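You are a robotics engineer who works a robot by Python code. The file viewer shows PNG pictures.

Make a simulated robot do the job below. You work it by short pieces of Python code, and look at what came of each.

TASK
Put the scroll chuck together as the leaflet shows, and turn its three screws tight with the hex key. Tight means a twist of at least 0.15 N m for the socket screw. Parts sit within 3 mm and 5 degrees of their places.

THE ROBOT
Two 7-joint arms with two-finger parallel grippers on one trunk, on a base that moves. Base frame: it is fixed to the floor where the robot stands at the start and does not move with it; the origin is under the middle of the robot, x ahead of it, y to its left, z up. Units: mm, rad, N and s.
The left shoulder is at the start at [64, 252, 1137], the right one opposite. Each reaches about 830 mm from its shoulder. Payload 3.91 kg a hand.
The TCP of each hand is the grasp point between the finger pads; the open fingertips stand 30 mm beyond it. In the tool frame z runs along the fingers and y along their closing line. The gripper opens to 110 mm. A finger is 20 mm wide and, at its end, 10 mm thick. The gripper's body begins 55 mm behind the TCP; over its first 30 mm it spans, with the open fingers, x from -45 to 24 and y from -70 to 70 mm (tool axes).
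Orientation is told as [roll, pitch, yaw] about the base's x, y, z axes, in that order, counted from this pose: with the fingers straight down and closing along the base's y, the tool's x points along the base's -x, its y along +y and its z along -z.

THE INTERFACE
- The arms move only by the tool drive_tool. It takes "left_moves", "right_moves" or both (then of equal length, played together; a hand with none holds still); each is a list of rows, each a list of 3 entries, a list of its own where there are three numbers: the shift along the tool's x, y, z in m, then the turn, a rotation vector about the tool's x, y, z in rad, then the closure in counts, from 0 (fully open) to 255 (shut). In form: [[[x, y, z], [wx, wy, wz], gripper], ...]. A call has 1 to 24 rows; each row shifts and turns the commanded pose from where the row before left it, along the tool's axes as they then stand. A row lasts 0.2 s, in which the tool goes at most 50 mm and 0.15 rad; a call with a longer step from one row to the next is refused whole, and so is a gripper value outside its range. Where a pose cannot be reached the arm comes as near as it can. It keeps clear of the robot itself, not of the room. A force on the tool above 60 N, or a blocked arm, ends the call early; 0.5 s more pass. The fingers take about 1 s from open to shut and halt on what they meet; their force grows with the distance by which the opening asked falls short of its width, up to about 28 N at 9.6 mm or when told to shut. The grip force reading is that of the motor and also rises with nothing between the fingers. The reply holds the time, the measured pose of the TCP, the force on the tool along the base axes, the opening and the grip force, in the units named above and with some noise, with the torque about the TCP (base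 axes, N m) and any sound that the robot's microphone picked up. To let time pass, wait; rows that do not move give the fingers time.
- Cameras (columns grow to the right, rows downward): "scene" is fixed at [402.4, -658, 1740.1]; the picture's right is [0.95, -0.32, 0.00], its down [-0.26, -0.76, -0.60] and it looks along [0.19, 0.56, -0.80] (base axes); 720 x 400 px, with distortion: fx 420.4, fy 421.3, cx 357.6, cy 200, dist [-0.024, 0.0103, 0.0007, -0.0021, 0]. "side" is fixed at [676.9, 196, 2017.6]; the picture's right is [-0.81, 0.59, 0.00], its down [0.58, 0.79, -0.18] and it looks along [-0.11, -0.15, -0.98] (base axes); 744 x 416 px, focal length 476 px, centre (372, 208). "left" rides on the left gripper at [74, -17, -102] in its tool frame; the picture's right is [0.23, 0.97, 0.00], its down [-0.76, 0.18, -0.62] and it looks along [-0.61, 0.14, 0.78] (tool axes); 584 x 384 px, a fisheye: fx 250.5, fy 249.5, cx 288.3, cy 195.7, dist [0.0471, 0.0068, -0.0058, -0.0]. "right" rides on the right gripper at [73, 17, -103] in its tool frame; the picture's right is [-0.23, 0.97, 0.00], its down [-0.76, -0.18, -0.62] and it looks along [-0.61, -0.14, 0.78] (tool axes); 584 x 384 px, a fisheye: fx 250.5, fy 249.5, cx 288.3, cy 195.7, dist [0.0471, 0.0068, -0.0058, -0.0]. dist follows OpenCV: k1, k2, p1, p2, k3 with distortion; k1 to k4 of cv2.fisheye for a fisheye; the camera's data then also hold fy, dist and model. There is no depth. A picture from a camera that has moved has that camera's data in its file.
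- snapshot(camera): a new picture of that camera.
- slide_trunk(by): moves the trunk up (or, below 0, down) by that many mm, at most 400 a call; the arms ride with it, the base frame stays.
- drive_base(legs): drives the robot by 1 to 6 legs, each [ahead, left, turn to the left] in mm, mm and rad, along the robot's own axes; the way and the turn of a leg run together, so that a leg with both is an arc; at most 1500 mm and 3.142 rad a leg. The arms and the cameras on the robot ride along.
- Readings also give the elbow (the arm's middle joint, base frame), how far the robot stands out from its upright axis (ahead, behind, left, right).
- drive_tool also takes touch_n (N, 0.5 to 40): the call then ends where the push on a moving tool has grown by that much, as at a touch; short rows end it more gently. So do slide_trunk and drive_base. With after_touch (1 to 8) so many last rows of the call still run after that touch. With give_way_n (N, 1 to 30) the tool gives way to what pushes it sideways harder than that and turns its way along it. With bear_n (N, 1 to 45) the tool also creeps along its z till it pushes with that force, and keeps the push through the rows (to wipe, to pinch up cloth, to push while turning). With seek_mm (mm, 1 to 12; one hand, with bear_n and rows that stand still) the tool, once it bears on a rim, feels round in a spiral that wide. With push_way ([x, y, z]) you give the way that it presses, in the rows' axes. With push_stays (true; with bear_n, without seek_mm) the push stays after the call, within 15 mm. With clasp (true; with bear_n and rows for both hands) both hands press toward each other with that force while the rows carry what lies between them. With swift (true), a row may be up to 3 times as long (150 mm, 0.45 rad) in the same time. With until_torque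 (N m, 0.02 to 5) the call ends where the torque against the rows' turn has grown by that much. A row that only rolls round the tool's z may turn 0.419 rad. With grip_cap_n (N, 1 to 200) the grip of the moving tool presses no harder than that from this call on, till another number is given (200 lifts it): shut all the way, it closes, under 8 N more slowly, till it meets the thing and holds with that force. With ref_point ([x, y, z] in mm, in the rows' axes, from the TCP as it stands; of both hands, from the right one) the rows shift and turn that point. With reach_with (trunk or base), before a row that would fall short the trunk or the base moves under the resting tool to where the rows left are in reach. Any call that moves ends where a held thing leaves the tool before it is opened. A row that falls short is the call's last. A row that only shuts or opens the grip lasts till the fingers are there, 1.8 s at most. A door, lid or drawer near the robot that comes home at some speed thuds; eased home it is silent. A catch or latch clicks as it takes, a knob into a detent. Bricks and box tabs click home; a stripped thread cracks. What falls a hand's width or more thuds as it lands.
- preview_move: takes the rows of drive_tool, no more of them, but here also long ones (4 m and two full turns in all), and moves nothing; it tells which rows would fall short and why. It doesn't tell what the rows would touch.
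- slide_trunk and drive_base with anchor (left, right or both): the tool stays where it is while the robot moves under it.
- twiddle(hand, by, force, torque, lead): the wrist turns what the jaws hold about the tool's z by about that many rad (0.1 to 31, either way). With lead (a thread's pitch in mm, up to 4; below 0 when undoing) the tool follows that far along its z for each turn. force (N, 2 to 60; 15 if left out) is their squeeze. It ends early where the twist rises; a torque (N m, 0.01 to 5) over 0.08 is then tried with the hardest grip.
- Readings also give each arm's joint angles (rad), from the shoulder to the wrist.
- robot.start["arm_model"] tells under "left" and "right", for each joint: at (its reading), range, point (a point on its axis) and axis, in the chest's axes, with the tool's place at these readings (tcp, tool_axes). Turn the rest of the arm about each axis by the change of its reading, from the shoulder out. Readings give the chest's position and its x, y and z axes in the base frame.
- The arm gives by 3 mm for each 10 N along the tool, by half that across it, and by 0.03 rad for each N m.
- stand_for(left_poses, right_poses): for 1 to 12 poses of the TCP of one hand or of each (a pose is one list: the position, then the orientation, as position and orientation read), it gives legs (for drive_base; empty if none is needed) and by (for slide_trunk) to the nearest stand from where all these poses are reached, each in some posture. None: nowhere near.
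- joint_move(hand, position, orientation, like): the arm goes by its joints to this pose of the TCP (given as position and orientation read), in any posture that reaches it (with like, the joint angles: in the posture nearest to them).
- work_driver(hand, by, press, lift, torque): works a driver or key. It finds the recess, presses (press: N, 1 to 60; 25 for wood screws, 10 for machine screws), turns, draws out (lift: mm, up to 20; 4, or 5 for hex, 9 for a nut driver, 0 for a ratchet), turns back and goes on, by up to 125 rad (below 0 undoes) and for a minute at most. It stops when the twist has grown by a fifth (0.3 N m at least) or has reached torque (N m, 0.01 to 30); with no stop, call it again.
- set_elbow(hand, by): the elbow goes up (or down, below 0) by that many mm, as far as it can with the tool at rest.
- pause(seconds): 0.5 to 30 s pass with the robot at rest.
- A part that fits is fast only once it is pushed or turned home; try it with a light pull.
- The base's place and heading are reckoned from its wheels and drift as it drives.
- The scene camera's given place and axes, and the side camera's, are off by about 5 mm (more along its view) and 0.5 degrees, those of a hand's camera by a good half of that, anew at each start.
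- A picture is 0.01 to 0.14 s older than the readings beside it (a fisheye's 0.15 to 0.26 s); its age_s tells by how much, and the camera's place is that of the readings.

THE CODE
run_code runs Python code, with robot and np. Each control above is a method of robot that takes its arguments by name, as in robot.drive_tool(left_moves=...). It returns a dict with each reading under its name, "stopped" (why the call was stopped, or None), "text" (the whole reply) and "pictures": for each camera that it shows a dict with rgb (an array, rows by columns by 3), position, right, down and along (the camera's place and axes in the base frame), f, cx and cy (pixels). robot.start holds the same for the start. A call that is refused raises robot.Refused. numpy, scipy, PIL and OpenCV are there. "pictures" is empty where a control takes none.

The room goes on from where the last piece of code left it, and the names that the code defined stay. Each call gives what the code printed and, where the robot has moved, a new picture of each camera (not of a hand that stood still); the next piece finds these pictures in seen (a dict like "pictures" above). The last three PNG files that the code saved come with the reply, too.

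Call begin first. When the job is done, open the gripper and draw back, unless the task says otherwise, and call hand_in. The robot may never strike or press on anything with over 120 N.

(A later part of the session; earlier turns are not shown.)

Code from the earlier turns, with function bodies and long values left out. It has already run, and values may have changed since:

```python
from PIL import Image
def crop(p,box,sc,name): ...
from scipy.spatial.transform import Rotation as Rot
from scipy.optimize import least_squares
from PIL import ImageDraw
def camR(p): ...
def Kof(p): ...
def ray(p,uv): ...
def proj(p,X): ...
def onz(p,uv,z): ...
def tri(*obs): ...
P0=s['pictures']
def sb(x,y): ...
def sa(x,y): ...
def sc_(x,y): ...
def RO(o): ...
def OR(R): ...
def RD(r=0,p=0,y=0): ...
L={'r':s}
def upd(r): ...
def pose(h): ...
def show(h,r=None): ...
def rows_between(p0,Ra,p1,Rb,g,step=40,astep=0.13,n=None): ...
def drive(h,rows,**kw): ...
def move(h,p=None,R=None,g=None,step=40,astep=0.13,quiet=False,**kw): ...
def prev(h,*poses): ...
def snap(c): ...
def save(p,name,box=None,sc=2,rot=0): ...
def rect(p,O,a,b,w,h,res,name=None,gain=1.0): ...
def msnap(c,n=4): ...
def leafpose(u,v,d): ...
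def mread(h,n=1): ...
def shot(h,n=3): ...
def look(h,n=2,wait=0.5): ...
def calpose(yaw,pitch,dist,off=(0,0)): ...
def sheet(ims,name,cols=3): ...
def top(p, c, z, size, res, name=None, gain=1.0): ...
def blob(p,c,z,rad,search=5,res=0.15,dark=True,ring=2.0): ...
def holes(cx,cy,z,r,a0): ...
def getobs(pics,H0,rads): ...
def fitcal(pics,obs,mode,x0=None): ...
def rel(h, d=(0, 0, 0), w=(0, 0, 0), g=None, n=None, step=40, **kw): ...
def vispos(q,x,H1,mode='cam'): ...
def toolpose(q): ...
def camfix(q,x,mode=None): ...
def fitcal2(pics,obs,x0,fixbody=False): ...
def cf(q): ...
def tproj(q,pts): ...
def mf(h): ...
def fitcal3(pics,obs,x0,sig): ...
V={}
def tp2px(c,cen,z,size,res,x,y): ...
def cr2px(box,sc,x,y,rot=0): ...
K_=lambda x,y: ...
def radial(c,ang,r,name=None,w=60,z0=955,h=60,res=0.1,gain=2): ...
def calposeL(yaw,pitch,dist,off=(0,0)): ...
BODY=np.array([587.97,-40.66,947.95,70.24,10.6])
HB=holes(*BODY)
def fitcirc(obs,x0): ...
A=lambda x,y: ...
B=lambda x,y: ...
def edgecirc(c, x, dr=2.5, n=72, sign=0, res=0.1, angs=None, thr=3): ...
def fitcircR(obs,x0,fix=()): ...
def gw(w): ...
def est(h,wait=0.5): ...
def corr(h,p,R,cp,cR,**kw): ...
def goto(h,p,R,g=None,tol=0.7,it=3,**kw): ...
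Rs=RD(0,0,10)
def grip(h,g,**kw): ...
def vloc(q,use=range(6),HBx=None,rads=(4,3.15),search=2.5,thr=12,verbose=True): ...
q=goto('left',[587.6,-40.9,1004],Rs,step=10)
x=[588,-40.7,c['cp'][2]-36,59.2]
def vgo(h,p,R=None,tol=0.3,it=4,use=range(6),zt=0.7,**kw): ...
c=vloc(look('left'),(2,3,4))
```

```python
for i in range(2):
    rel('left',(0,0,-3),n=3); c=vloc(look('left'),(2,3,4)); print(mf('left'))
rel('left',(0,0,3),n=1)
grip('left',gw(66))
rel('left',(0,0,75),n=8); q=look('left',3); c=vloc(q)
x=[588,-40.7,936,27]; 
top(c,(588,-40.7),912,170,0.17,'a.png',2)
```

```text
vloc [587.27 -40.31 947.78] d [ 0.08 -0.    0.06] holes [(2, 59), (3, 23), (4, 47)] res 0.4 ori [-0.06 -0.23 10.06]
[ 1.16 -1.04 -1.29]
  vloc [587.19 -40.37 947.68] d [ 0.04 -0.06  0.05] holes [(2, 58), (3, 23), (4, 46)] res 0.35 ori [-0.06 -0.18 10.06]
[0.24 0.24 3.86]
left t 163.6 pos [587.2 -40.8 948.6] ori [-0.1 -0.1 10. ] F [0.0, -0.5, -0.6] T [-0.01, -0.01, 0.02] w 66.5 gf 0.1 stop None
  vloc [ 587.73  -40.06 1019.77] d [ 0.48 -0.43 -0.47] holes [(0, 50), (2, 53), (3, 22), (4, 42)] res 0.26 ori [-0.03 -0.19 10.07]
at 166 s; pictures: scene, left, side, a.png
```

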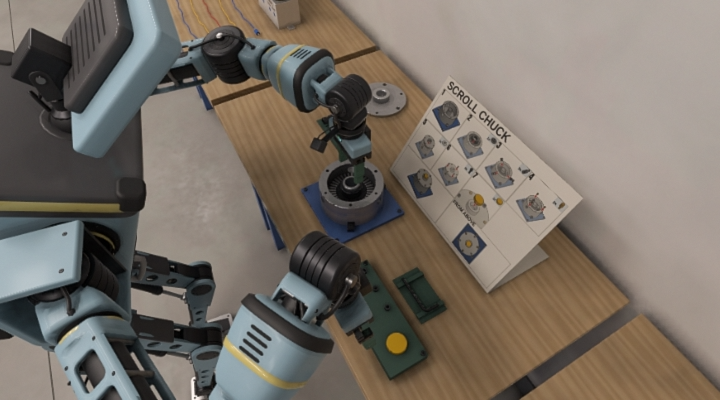

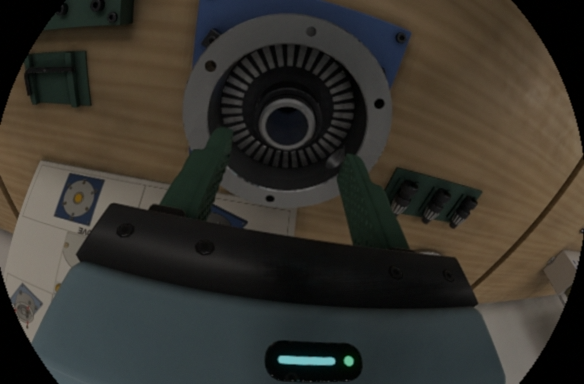

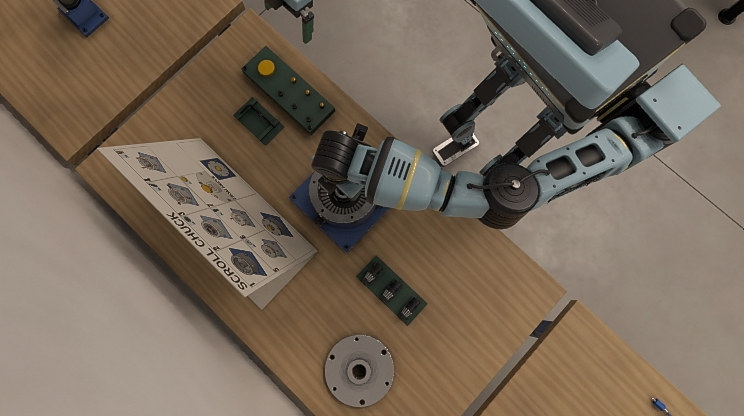

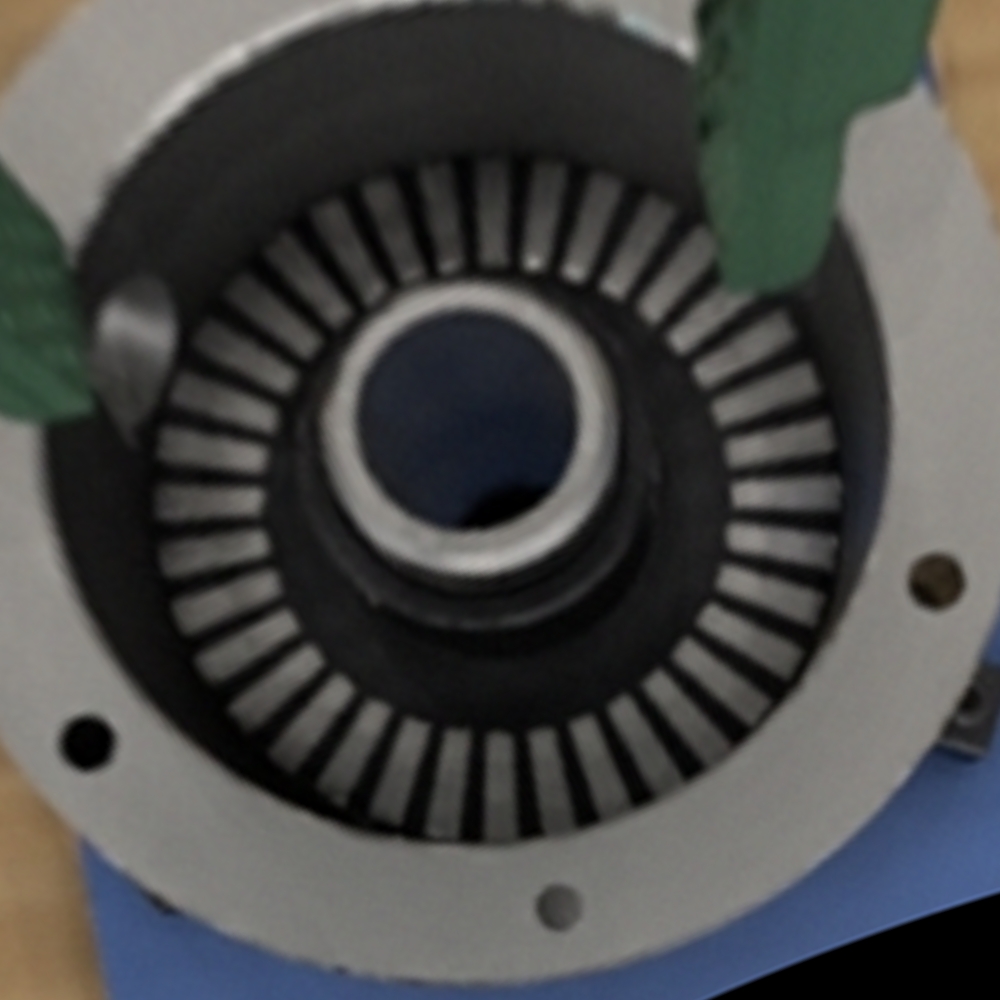

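```python
move('left',[625,120,1020],Rs,g=0)
move('left',[632,165,945],RD(0,-15,100)); V['p3']=look('left',4)
move('left',[660,208,950],RD(0,15,10)); V['p4']=look('left',4)
e1=np.array([np.cos(np.radians(10.6)),np.sin(np.radians(10.6)),0]); e2=np.array([-e1[1],e1[0],0]); ez=np.array([0,0,1.])
O=np.array([635,208,874.])
def planeview(c,O,w,h,res,name=None,gain=2,a=None,b=None):
    a=-e2 if a is None else a; b=-e1 if b is None else b
    return rect(c,O-a*w/2-b*h/2,a,b,w,h,res,name,gain)
planeview(cf(V['p4']),O,170,90,0.12,'a.png',2.5)
planeview(cf(V['p3']),O,170,90,0.12,'b.png',2.5)
planeview(cf(V['p1']),O,170,90,0.12,'c.png',2.5)
```

```text
left t 167.5 pos [ 624.2  116.9 1016.7] ori [0.1 0.1 9.7] F [0.2, 0.5, 0.0] T [0.0, -0.07, 0.01] w 109.7 gf 0.0 stop None
left t 170.5 pos [635.2 166.  948.1] ori [  0.  -15.  100.2] F [-0.4, 0.6, 0.4] T [-0.03, -0.01, -0.02] w 109.7 gf 0.2 stop None
left t 174.4 pos [656.5 209.2 948.5] ori [-0.7 15.1  9.7] F [0.3, 0.3, 0.0] T [0.03, -0.01, 0.0] w 109.7 gf 0.0 stop None
at 175 s; pictures: scene, left, side, a.png, b.png, c.png
```

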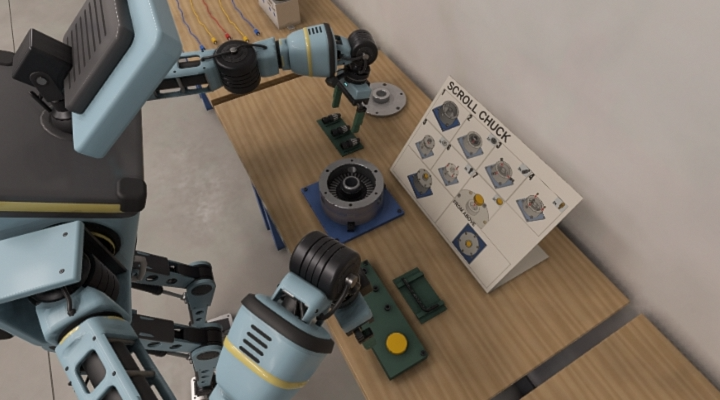

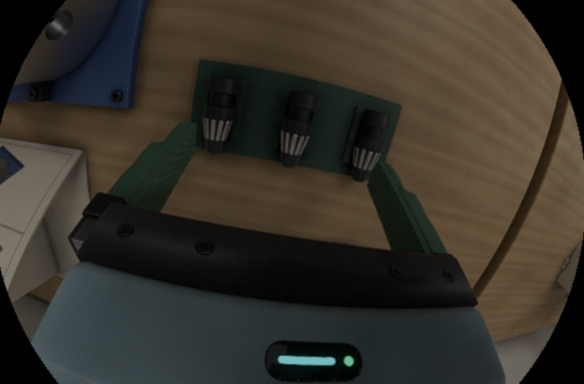

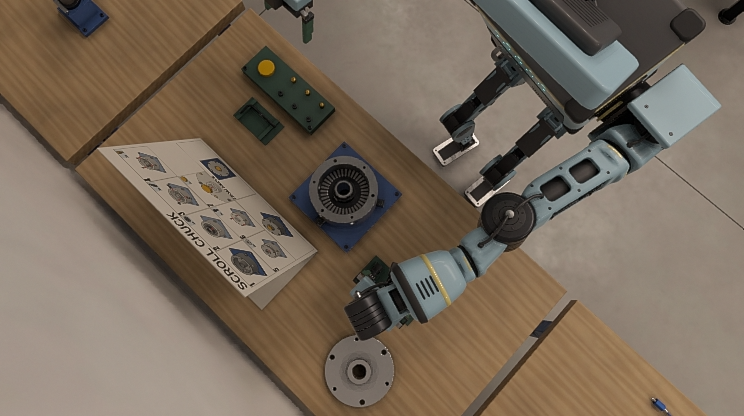

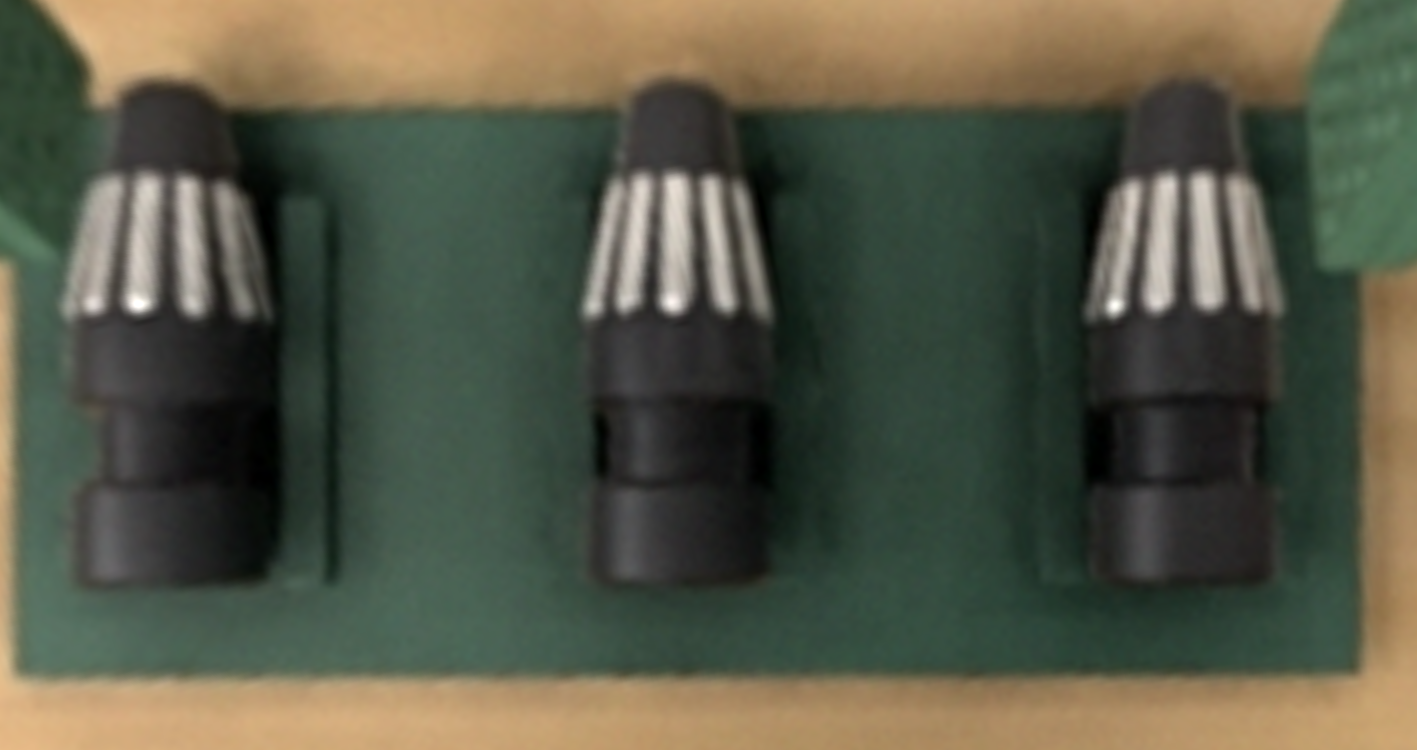

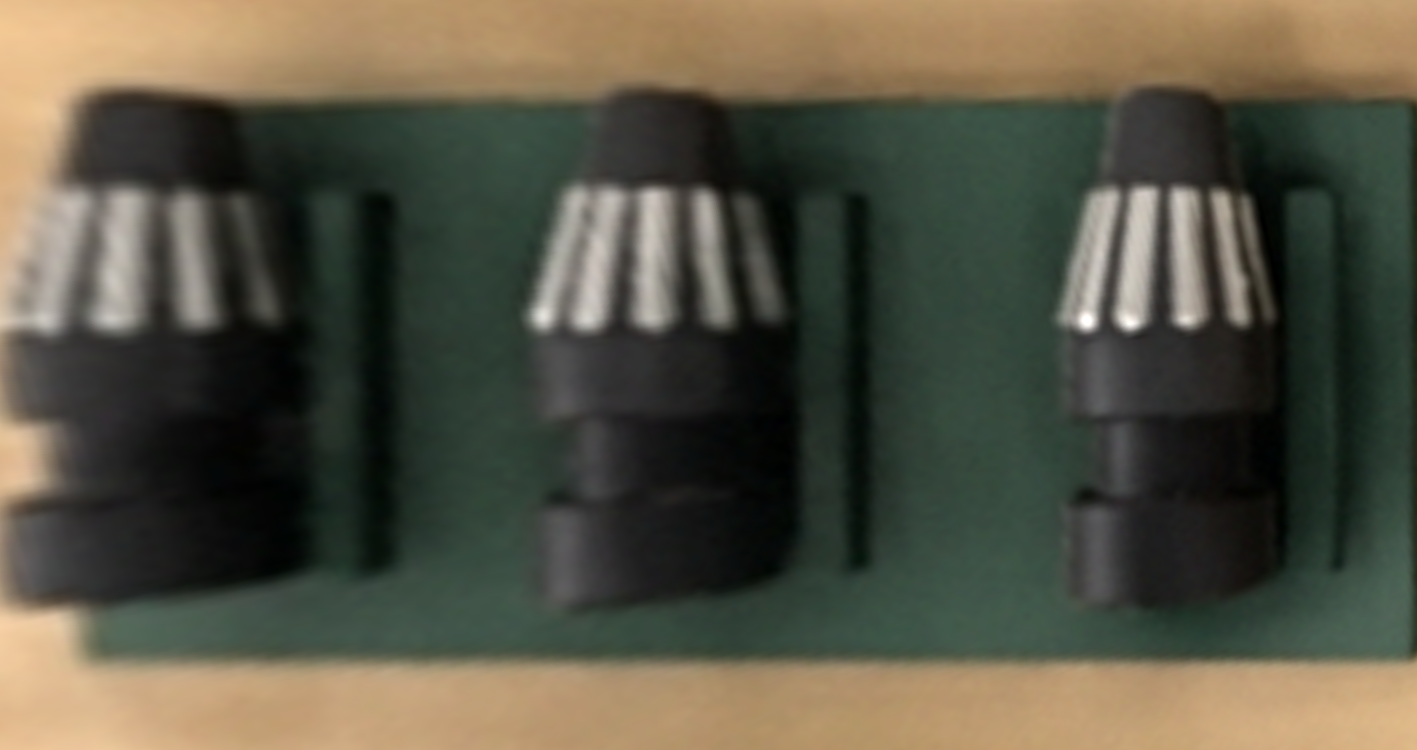

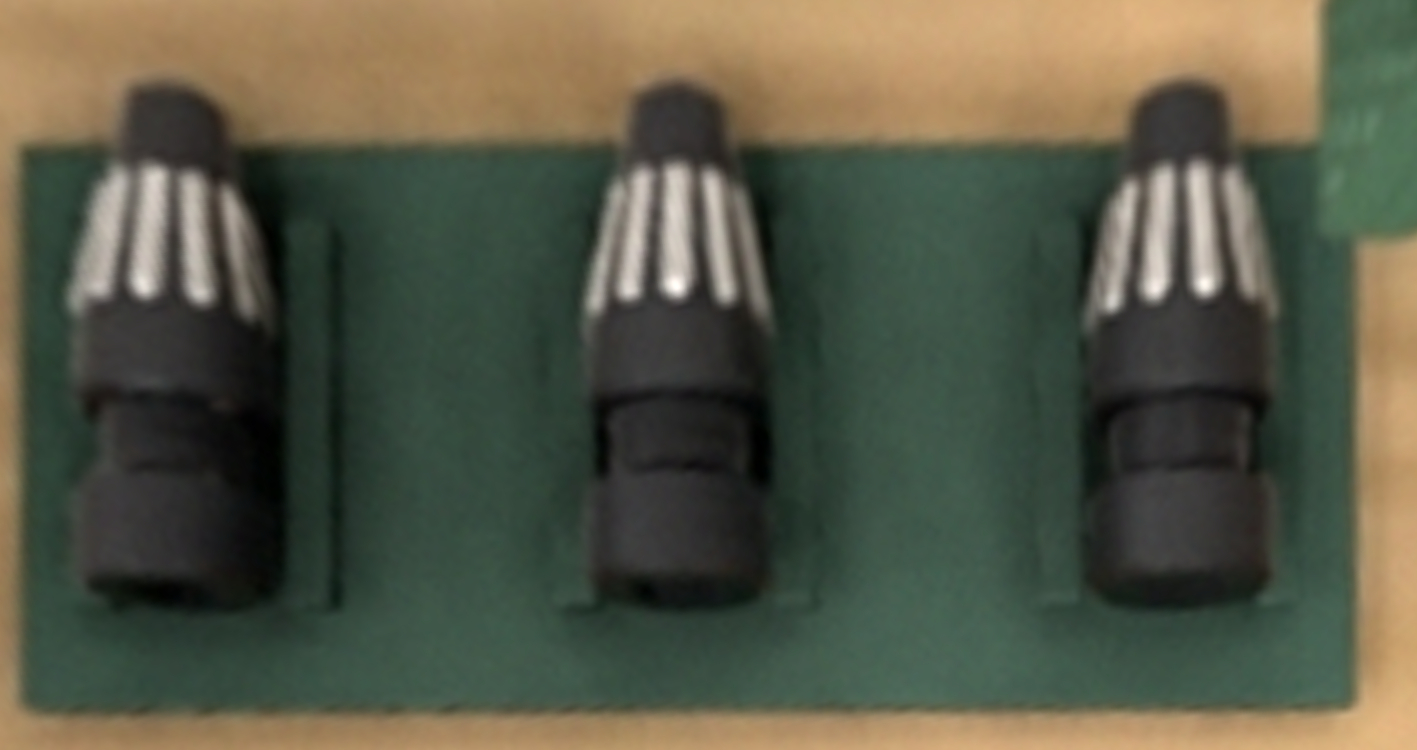

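```python
def pv2px(c,O,w,h,res,x,y,a=None,b=None):
    a=-e2 if a is None else a; b=-e1 if b is None else b
    return (c,proj(c,O+a*(x*res-w/2)+b*(y*res-h/2)))
pa=lambda x,y: pv2px(cf(V['p4']),O,170,90,0.12,x,y); pb=lambda x,y: pv2px(cf(V['p3']),O,170,90,0.12,x,y); pc=lambda x,y: pv2px(cf(V['p1']),O,170,90,0.12,x,y)
print('rail',tri(pa(327,585),pb(355,572),pc(329,604)))
print('plate',tri(pa(17,676),pb(85,659),pc(22,709)))
print('tooth',tri(pa(675,310),pb(600,325),pc(677,290)))
def nvec(a): a=np.radians(a); return np.array([np.cos(a),np.sin(a),0])
BC=np.array([BODY[0],BODY[1],0])
def PO(p,R): return [float(v) for v in p]+[float(v) for v in OR(R)]
for ang in (190.6,310.6,70.6):
    ps_=[PO(BC+nvec(ang)*r_+[0,0,z_],RD(0,0,ang-180)) for r_,z_ in ((150,950),(90,950),(150,1020))]
    for h in ('left','right'):
        try: r=robot.stand_for(**{h+'_poses':ps_}); print(ang,h,r['text'] if r else r)
        except Exception as e: print(e)
r=robot.stand_for(left_poses=[PO([802,311,905],RD(0,0,10)),PO([802,311,1010],RD(0,0,10))]); print(r)
r=robot.stand_for(left_poses=[PO([802,311,905],RD(0,0,10)),PO([802,311,1010],RD(0,0,10)),PO(BC+nvec(310.6)*150+[0,0,950],RD(0,0,130.6)),PO(BC+nvec(310.6)*150+[0,0,1020],RD(0,0,130.6)),PO(BC+nvec(190.6)*150+[0,0,950],RD(0,0,10.6))]); print(r)
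print(L['r']['text'])
```

```text
rail (array([601.302, 250.129, 868.851]), [array([ 0.2, -0. ]), array([ 0.8, -0.4]), array([0.1, 1.1])])
plate (array([582.031, 288.073, 863.489]), [array([ 0.1, -0.4]), array([ 0.4, -0.4]), array([0.2, 1.1])])
tooth (array([640.446, 211.869, 884.204]), [array([ 0. , -0.3]), array([ 0.2, -0.2]), array([0.1, 0.5])])
190.6 left legs: [[75.0, 0.0, 0.0]]
by: 0.0
190.6 right legs: []
by: 0.0
310.6 left legs: [[150.0, -225.0, 0.0]]
by: 0.0
310.6 right legs: [[150.0, 0.0, 0.0]]
by: 0.0
70.6 left legs: [[75.0, -75.0, 0.0]]
by: 0.0
70.6 right legs: [[150.0, 75.0, 0.0]]
by: 0.0
{'stopped': None, 'text': 'legs: [[225.0, 75.0, 0.0]]\nby: 0.0', 'legs': [[225.0, 75.0, 0.0]], 'by': 0.0, 'pictures': {}}
{'stopped': None, 'text': 'legs: [[225.0, 0.0, 0.0], [0.0, 0.0, -0.262]]\nby: 0.0', 'legs': [[225.0, 0.0, 0.0], [0.0, 0.0, -0.262]], 'by': 0.0, 'pictures': {}}
time_s: 175.0
left_position: [656.5, 208.9, 950.6]
left_orientation: [-0.008, 0.263, 0.171]
left_wrist_force: [0.4, 0.4, 0.5]
left_mean force: [-0.46, 0.04, 0.19]
left_torque: [0.02, -0.01, -0.01]
left_gripper_width: 109.7
left_grip_force: 0.1
left_joint angles: [2.037, 0.035, -1.747, 0.183, -1.306, 1.791, -2.815]
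left_elbow: [400.4, 237.7, 1138.9]
right_position: [470.8, -401.3, 1079.3]
right_orientation: [0.005, -0.174, 0.178]
right_wrist_force: [0.1, 0.5, -0.2]
right_mean force: [0.14, -0.21, -0.01]
right_torque: [0.01, 0.0, -0.01]
right_gripper_width: 109.5
right_grip_force: 0.1
right_joint angles: [2.046, 1.25, -1.194, 1.885, 1.621, -1.782, 0.459]
right_elbow: [196.3, -558.7, 1152.4]
trunk travel left (down, up): [-404.0, 111.0]
robot x, y, heading: [-1.1, 2.1, 0.003]
stands out: [755.0, 290.0, 312.0, 631.0]
chest position: [44.9, 0.2, 1149.6]
chest axes: [[0.8948, 0.0, -0.4464], [0.0, 1.0, 0.0001], [0.4464, -0.0001, 0.8948]]
at 175 s; pictures: scene, side
```

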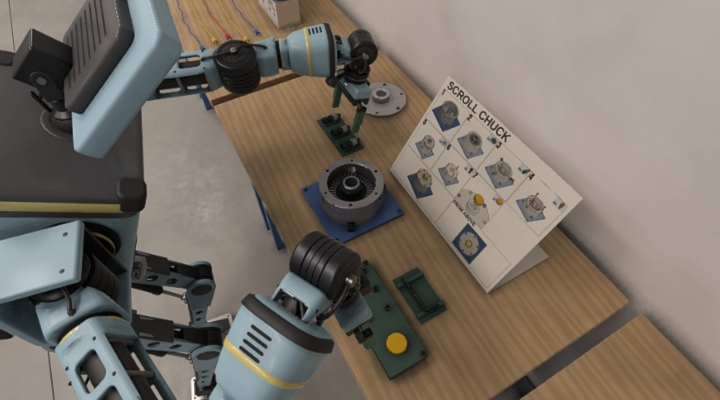

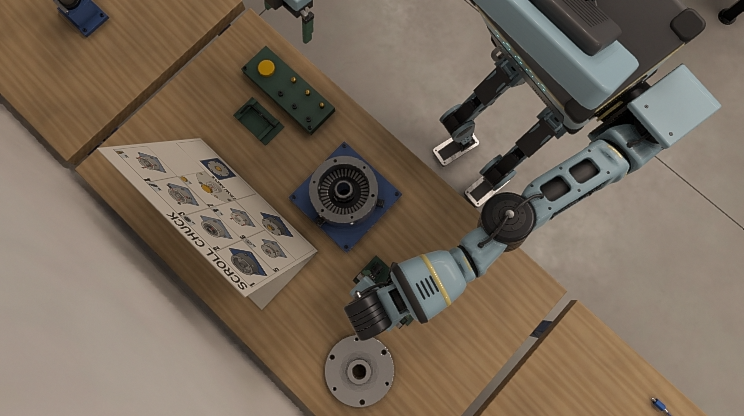

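```python
move('left',[600,210,1020],RD(0,0,10))
move('left',[480,230,1060],RD(0,0,10))
sd=P0['side']; scn=P0['scene']
print('edge',onz(sd,[(275,30),(400,140),(470,201),(560,281)],860))
print('feet',onz(sd,[(435,153),(478,140),(468,196)],20))
print('knee',tri((sd,(452,121)),(scn,(203,305))))
print('tableleg',tri((sd,(541,328)),(scn,(210,103))))
save(snap('scene'),'a.png',(0,0,360,400),3)
```

```text
left t 176.5 pos [ 600.7  210.3 1016.2] ori [ 0.4 -0.1 10.1] F [-0.1, 0.1, 0.7] T [-0.05, 0.0, 0.0] w 109.7 gf 0.2 stop None
left t 177.9 pos [ 483.4  230.4 1063.3] ori [-0.1 -0.1 10.1] F [-0.3, -0.4, -0.2] T [0.01, 0.01, 0.01] w 109.7 gf 0.0 stop None
edge [[ 471.967 -518.156  860.   ]
 [ 387.863  -76.816  860.   ]
 [ 342.984  152.537  860.   ]
 [ 290.775  434.649  860.   ]]
feet [[  90.692 -136.893   20.   ]
 [ -97.575  -72.044   20.   ]
 [  93.969   98.772   20.   ]]
knee (array([152.762, -84.765, 626.08 ]), [array([ 3. , -1.7]), array([ 3.9, -0. ])])
tableleg (array([335.563, 513.387, 809.686]), [array([18. , -9.6]), array([15.8,  0.9])])
at 178 s; pictures: scene, left, side, a.png
```

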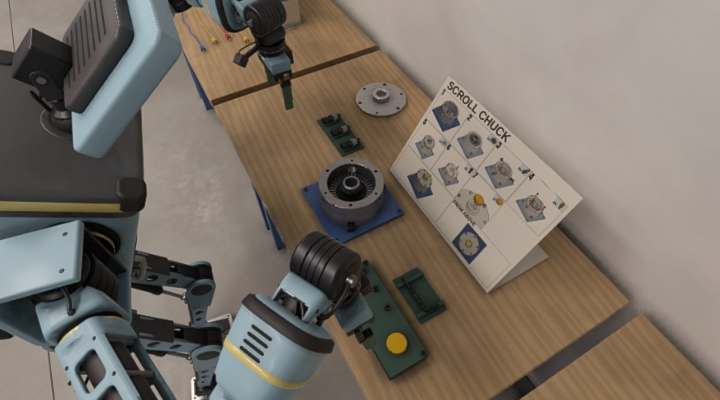

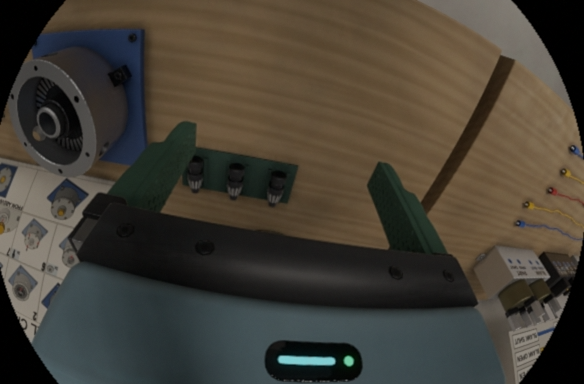

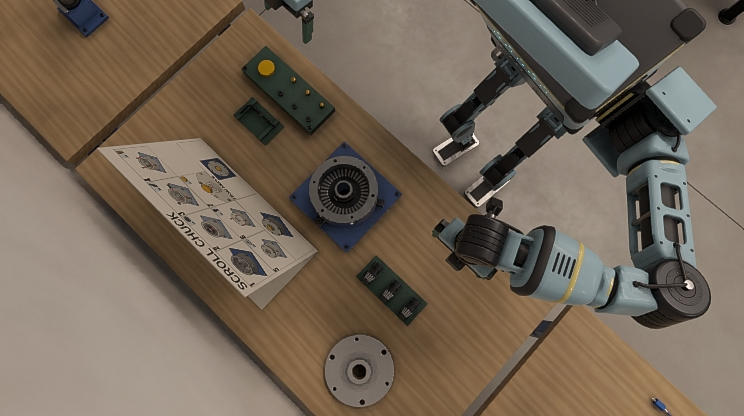

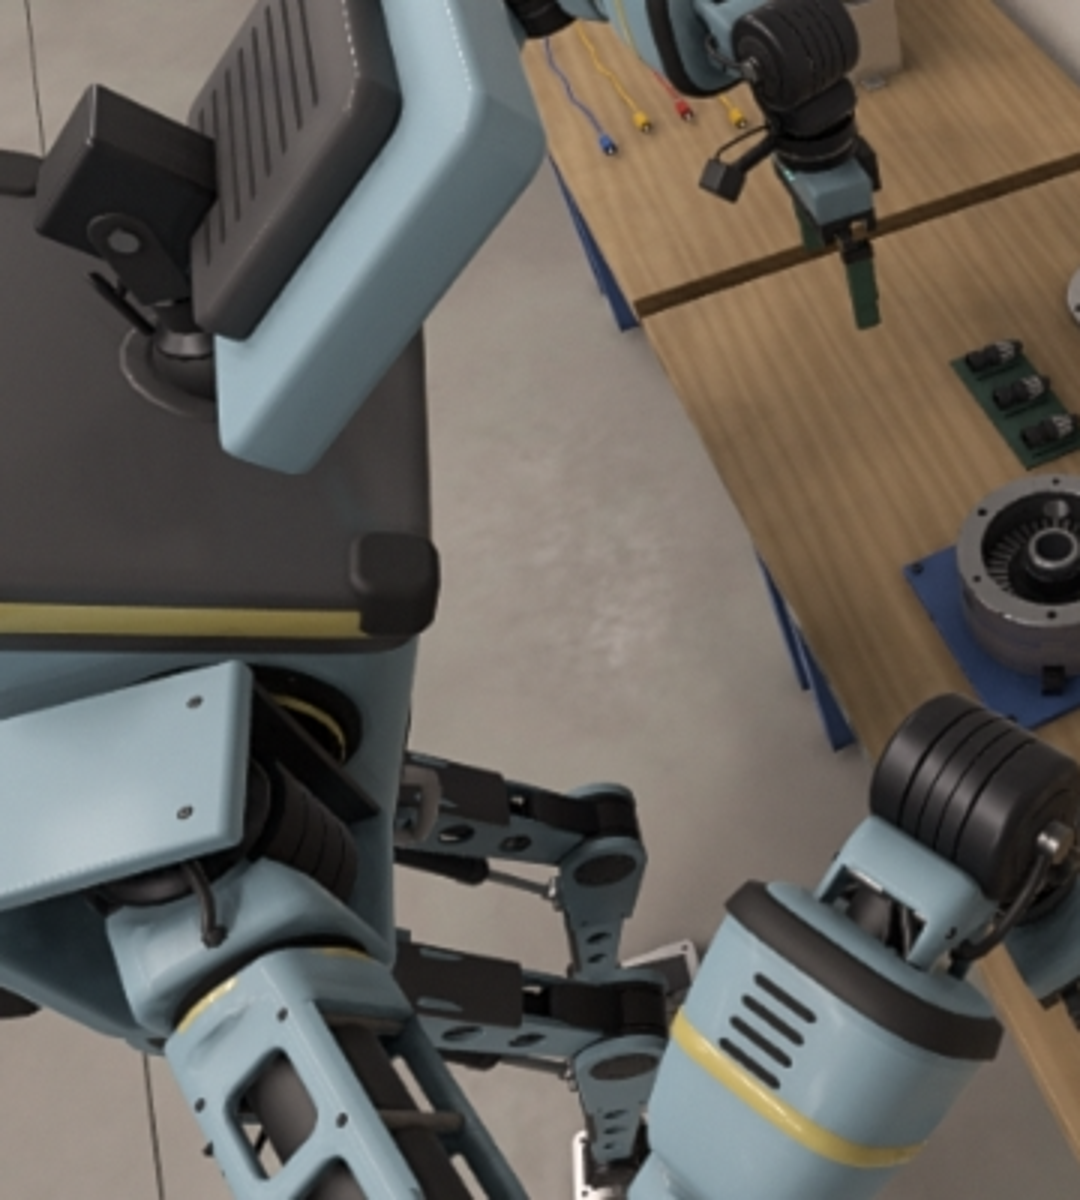

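```python
PIN_B=[np.array([635,208,875.])+e2*k+e1*(-25.2) for k in (-56.8,3.2,63.2)]
print(PIN_B)
Rp=RD(0,0,10.6)
move('left',PIN_B[0]+[0,0,100],Rp,g=gw(31))
q=goto('left',PIN_B[0]+e1*0.5+[0,0,47],Rp)
def gridimg(im,res,w,h,step=10,marks=()):
    I=Image.fromarray(im); d=ImageDraw.Draw(I)
    for (x,y) in marks:
        X=(x+w/2)/res;Y=(y+h/2)/res; d.line([X-12,Y,X+12,Y],fill=(255,0,0)); d.line([X,Y-12,X,Y+12],fill=(255,0,0))
    return I
q=look('left',4); c=cf(q)
gridimg(planeview(c,PIN_B[0]+e1*20,70,90,0.1,None,2.5),0.1,70,90,marks=[(-11,20),(11,20),(0,20),(-11,8),(11,8),(-11,-2),(11,-2),(0,-40)]).save('a.png')
print(c['cp'])
```

```text
[array([620.678, 147.534, 875.   ]), array([609.641, 206.51 , 875.   ]), array([598.604, 265.486, 875.   ])]
left t 180.0 pos [618.6 147.3 974.9] ori [-0.1  0.3 10.8] F [-0.3, 0.7, 0.5] T [0.03, -0.04, -0.02] w 31.4 gf 0.2 stop None
left at [623.3 147.4 922.8] [-0.2 -0.1 10.6] F [ 0.03 -0.14  0.54] w 31.4
[623.305 147.361 922.851]
at 185 s; pictures: scene, left, side, a.png
```

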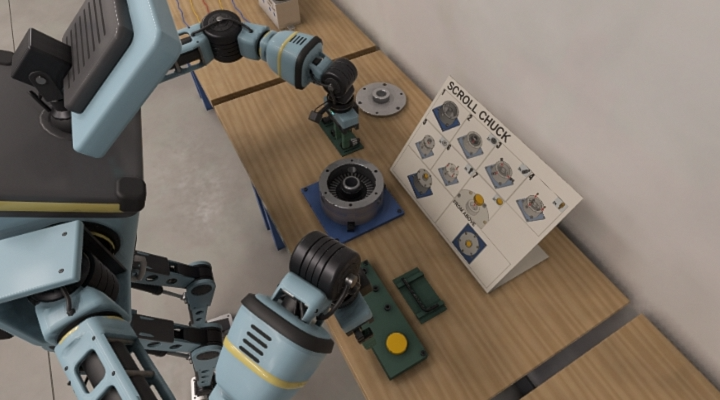

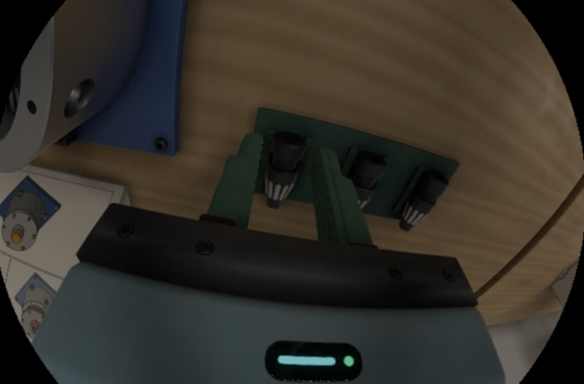

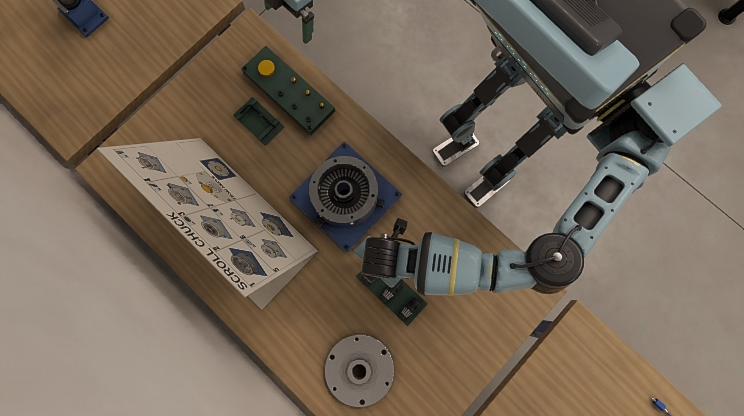

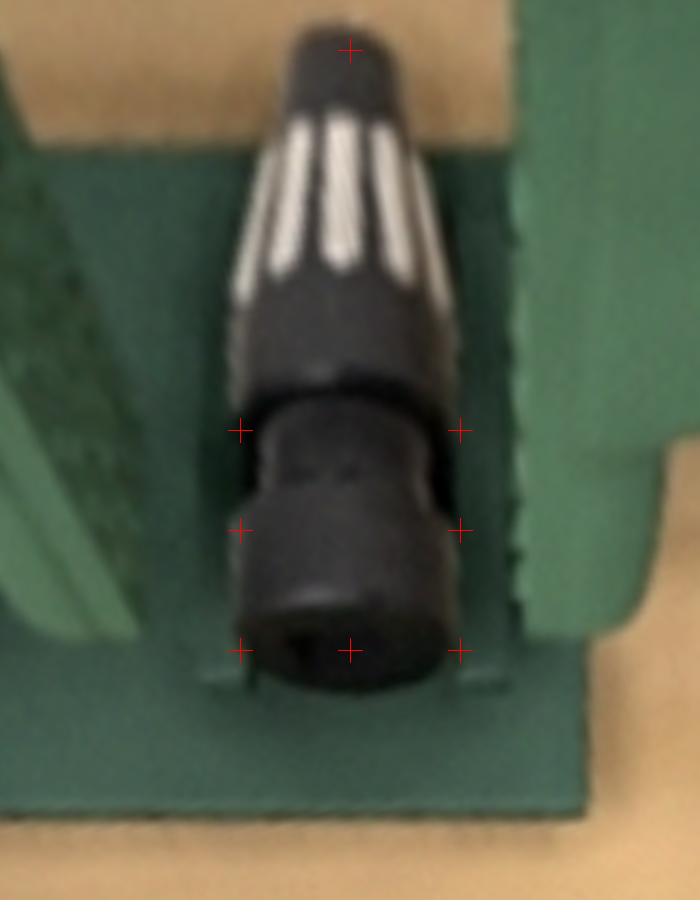

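```python
tgt=PIN_B[0]+e1*0.5+e2*0.6
d=tgt-c['cp']; rel('left',(d[0],d[1],-17),n=5)
cp,cR,q=est('left'); print(cp); d=tgt-cp
r=rel('left',(d[0]*.7,d[1]*.7,0),n=1)
r=rel('left',(0,0,-10),n=14,touch_n=3); show('left')
q=look('left',3); c=cf(q); print(c['cp'],mf('left'))
gridimg(planeview(c,PIN_B[0]+e1*20,70,90,0.1,None,2.5),0.1,70,90,marks=[(-11,20),(11,20),(0,20),(-11,8),(11,8),(-11,-2),(11,-2),(0,-40)]).save('a.png')
```

```text
[620.476 148.102 904.986]
left t 190.4 pos [621.9 148.4 898.5] ori [-0.1  0.1 10.8] F [0.2, -0.6, -0.1] T [0.02, -0.02, -0.01] w 31.4 gf 0.1 stop stopped in row 13 (left hand): the force on the tool changed by as much as was asked; the commanded pose now lies on the row's line, as far along as the tool got
[621.65  148.777 898.361] [-0.48  0.18  0.45]
at 191 s; pictures: scene, left, side, a.png
```

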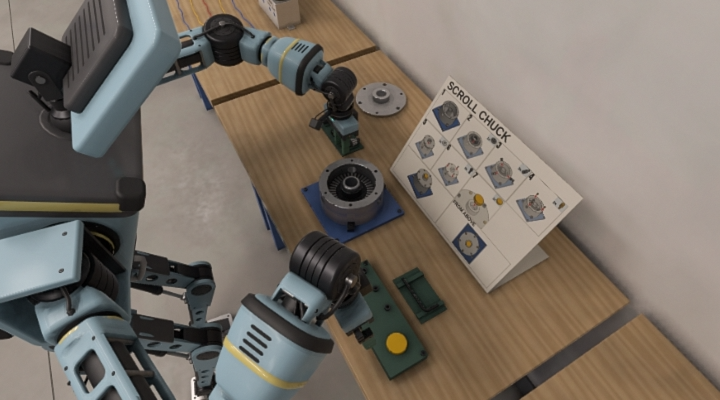

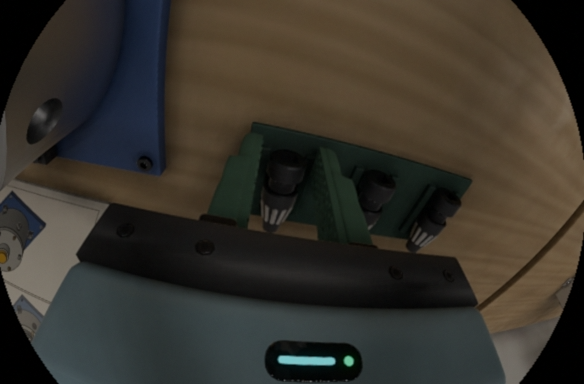

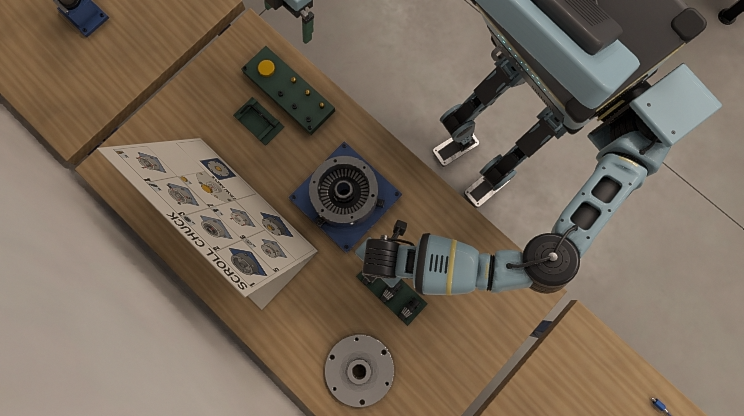

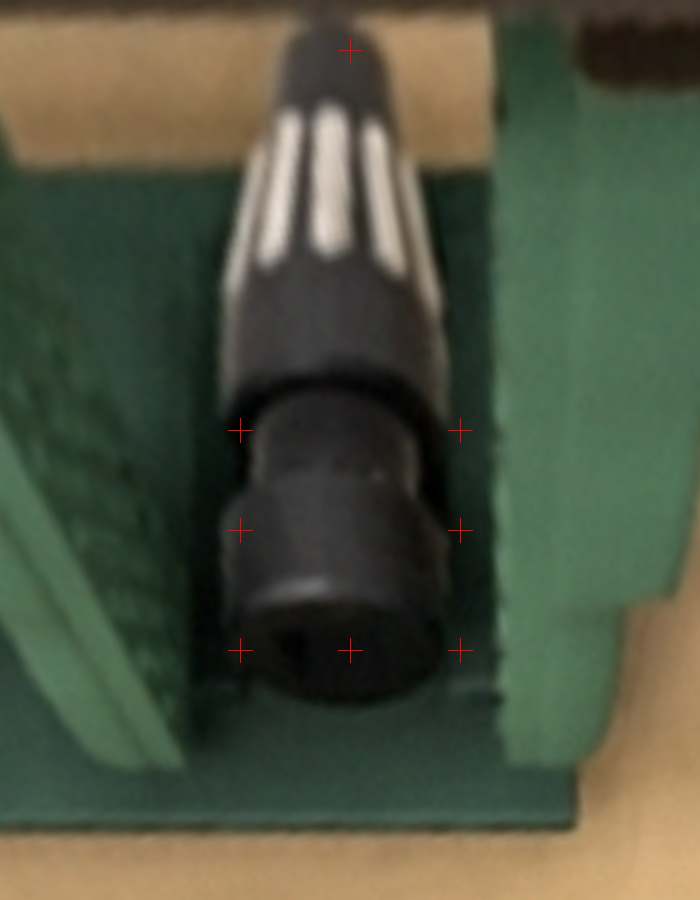

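```python
rel('left',e2*0.4+[0,0,1.2],n=1)
grip('left',255); qg=look('left',3); cg=cf(qg); print(cg['cp'],mf('left'))
rel('left',(0,0,25),n=5); rel('left',(0,0,70),n=4); q=look('left',3); c=cf(q); show('left'); print(mf('left'))
def handview(q,z,cx=-20,w=70,h=90,res=0.1,gain=2.5):
    c=cf(q); R=c['cR']; Oh=c['cp']+R@[cx,0,z]
    return planeview(c,Oh,w,h,res,None,gain,a=-R[:,1],b=R[:,0])
mk=[(-11,20),(11,20),(0,20),(-11,8),(11,8),(-11,-2),(11,-2),(0,-40)]
sheet([np.array(gridimg(handview(k,24.5),0.1,70,90,marks=mk)) for k in (qg,q)],'a.png',2)
```

```text
left t 191.9 pos [620.7 148.5 900.2] ori [-0.1  0.1 10.8] F [0.3, 0.1, 0.6] T [-0.01, 0.02, 0.0] w 21.2 gf 28.8 stop None
[621.02 148.43 900.24] [ 0.13 -0.12 -0.11]
left t 195.9 pos [619.  146.3 994.2] ori [-0.1  0.2 10.8] F [0.5, 0.4, -0.9] T [0.01, 0.04, 0.01] w 21.0 gf 28.2 stop None
[ 0.01  0.23 -1.12]
at 196 s; pictures: scene, left, side, a.png
```

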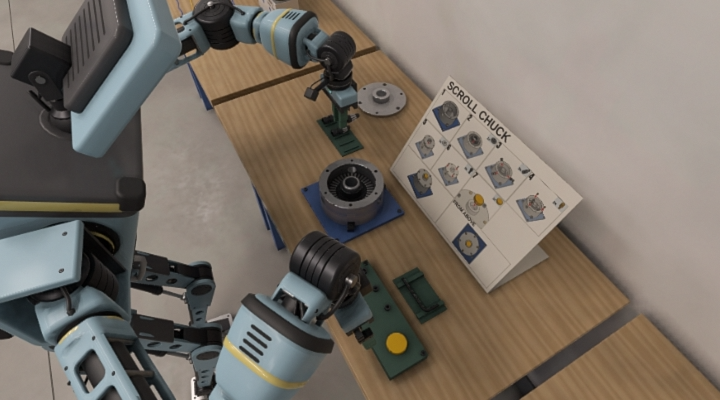

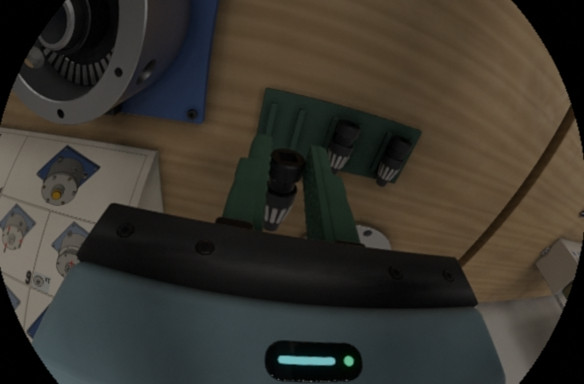

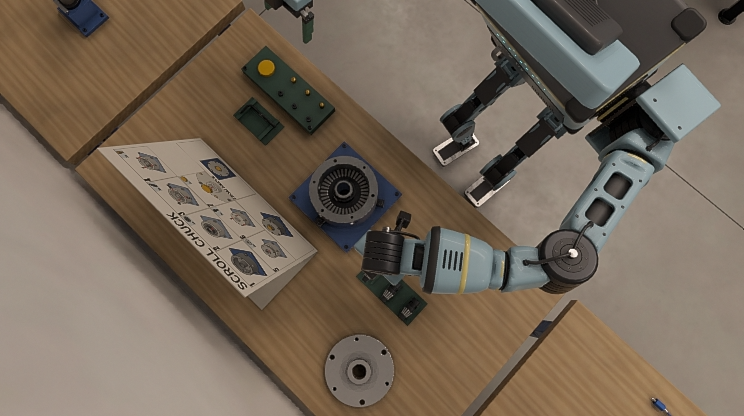

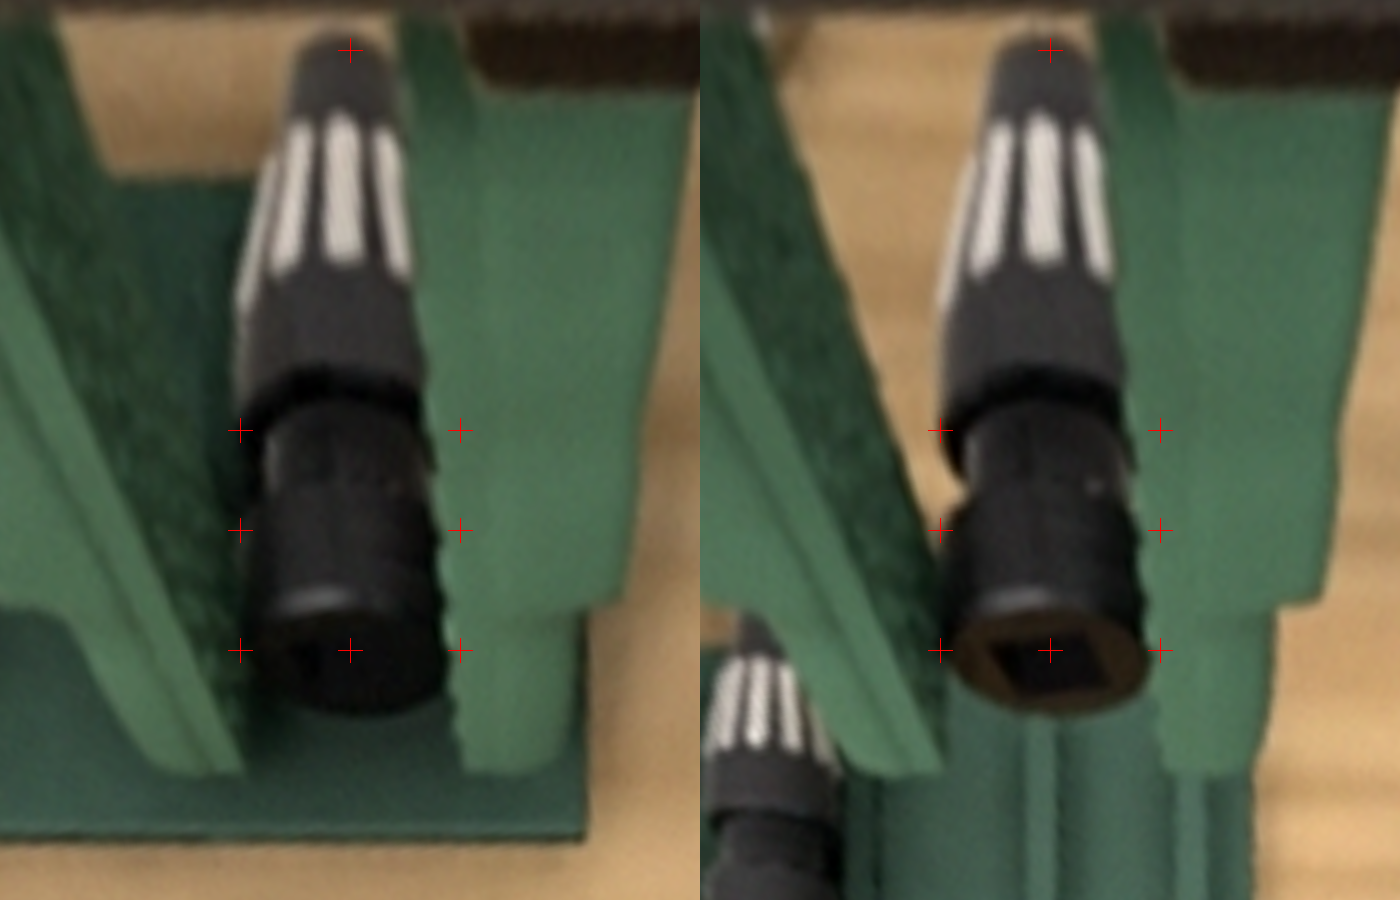

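```python
ang=190.6; n_=nvec(ang)
r=prev('left',([470,60,1030],Rp),(BC+n_*148+[0,0,1020],Rp),(BC+n_*148+[0,0,950],Rp),(BC+n_*88+[0,0,950],Rp))
if 'every row' in r['text']:
    move('left',[500,100,1030],Rp); move('left',BC+n_*148+[0,0,1020],Rp)
    q=goto('left',BC+n_*146+[0,0,950],Rp,step=15,it=2,tol=1)
    save(q,'a.png',(150,40,430,240),4)
```

```text
every row is in reach
left t 197.2 pos [ 500.4  100.7 1030.3] ori [-0.1  0.1 10.8] F [0.2, 0.6, -1.4] T [-0.02, 0.02, 0.01] w 21.0 gf 28.0 stop None
left t 198.7 pos [ 442.7  -67.6 1019.6] ori [ 0.1  0.  10.3] F [0.0, 0.2, -1.2] T [0.01, 0.04, 0.0] w 21.0 gf 27.8 stop None
left at [443.5 -68.4 950.3] [ 0.1 -0.2 10.6] F [ 0.1  -0.1  -1.72] w 21.0
at 203 s; pictures: scene, left, side, a.png
```

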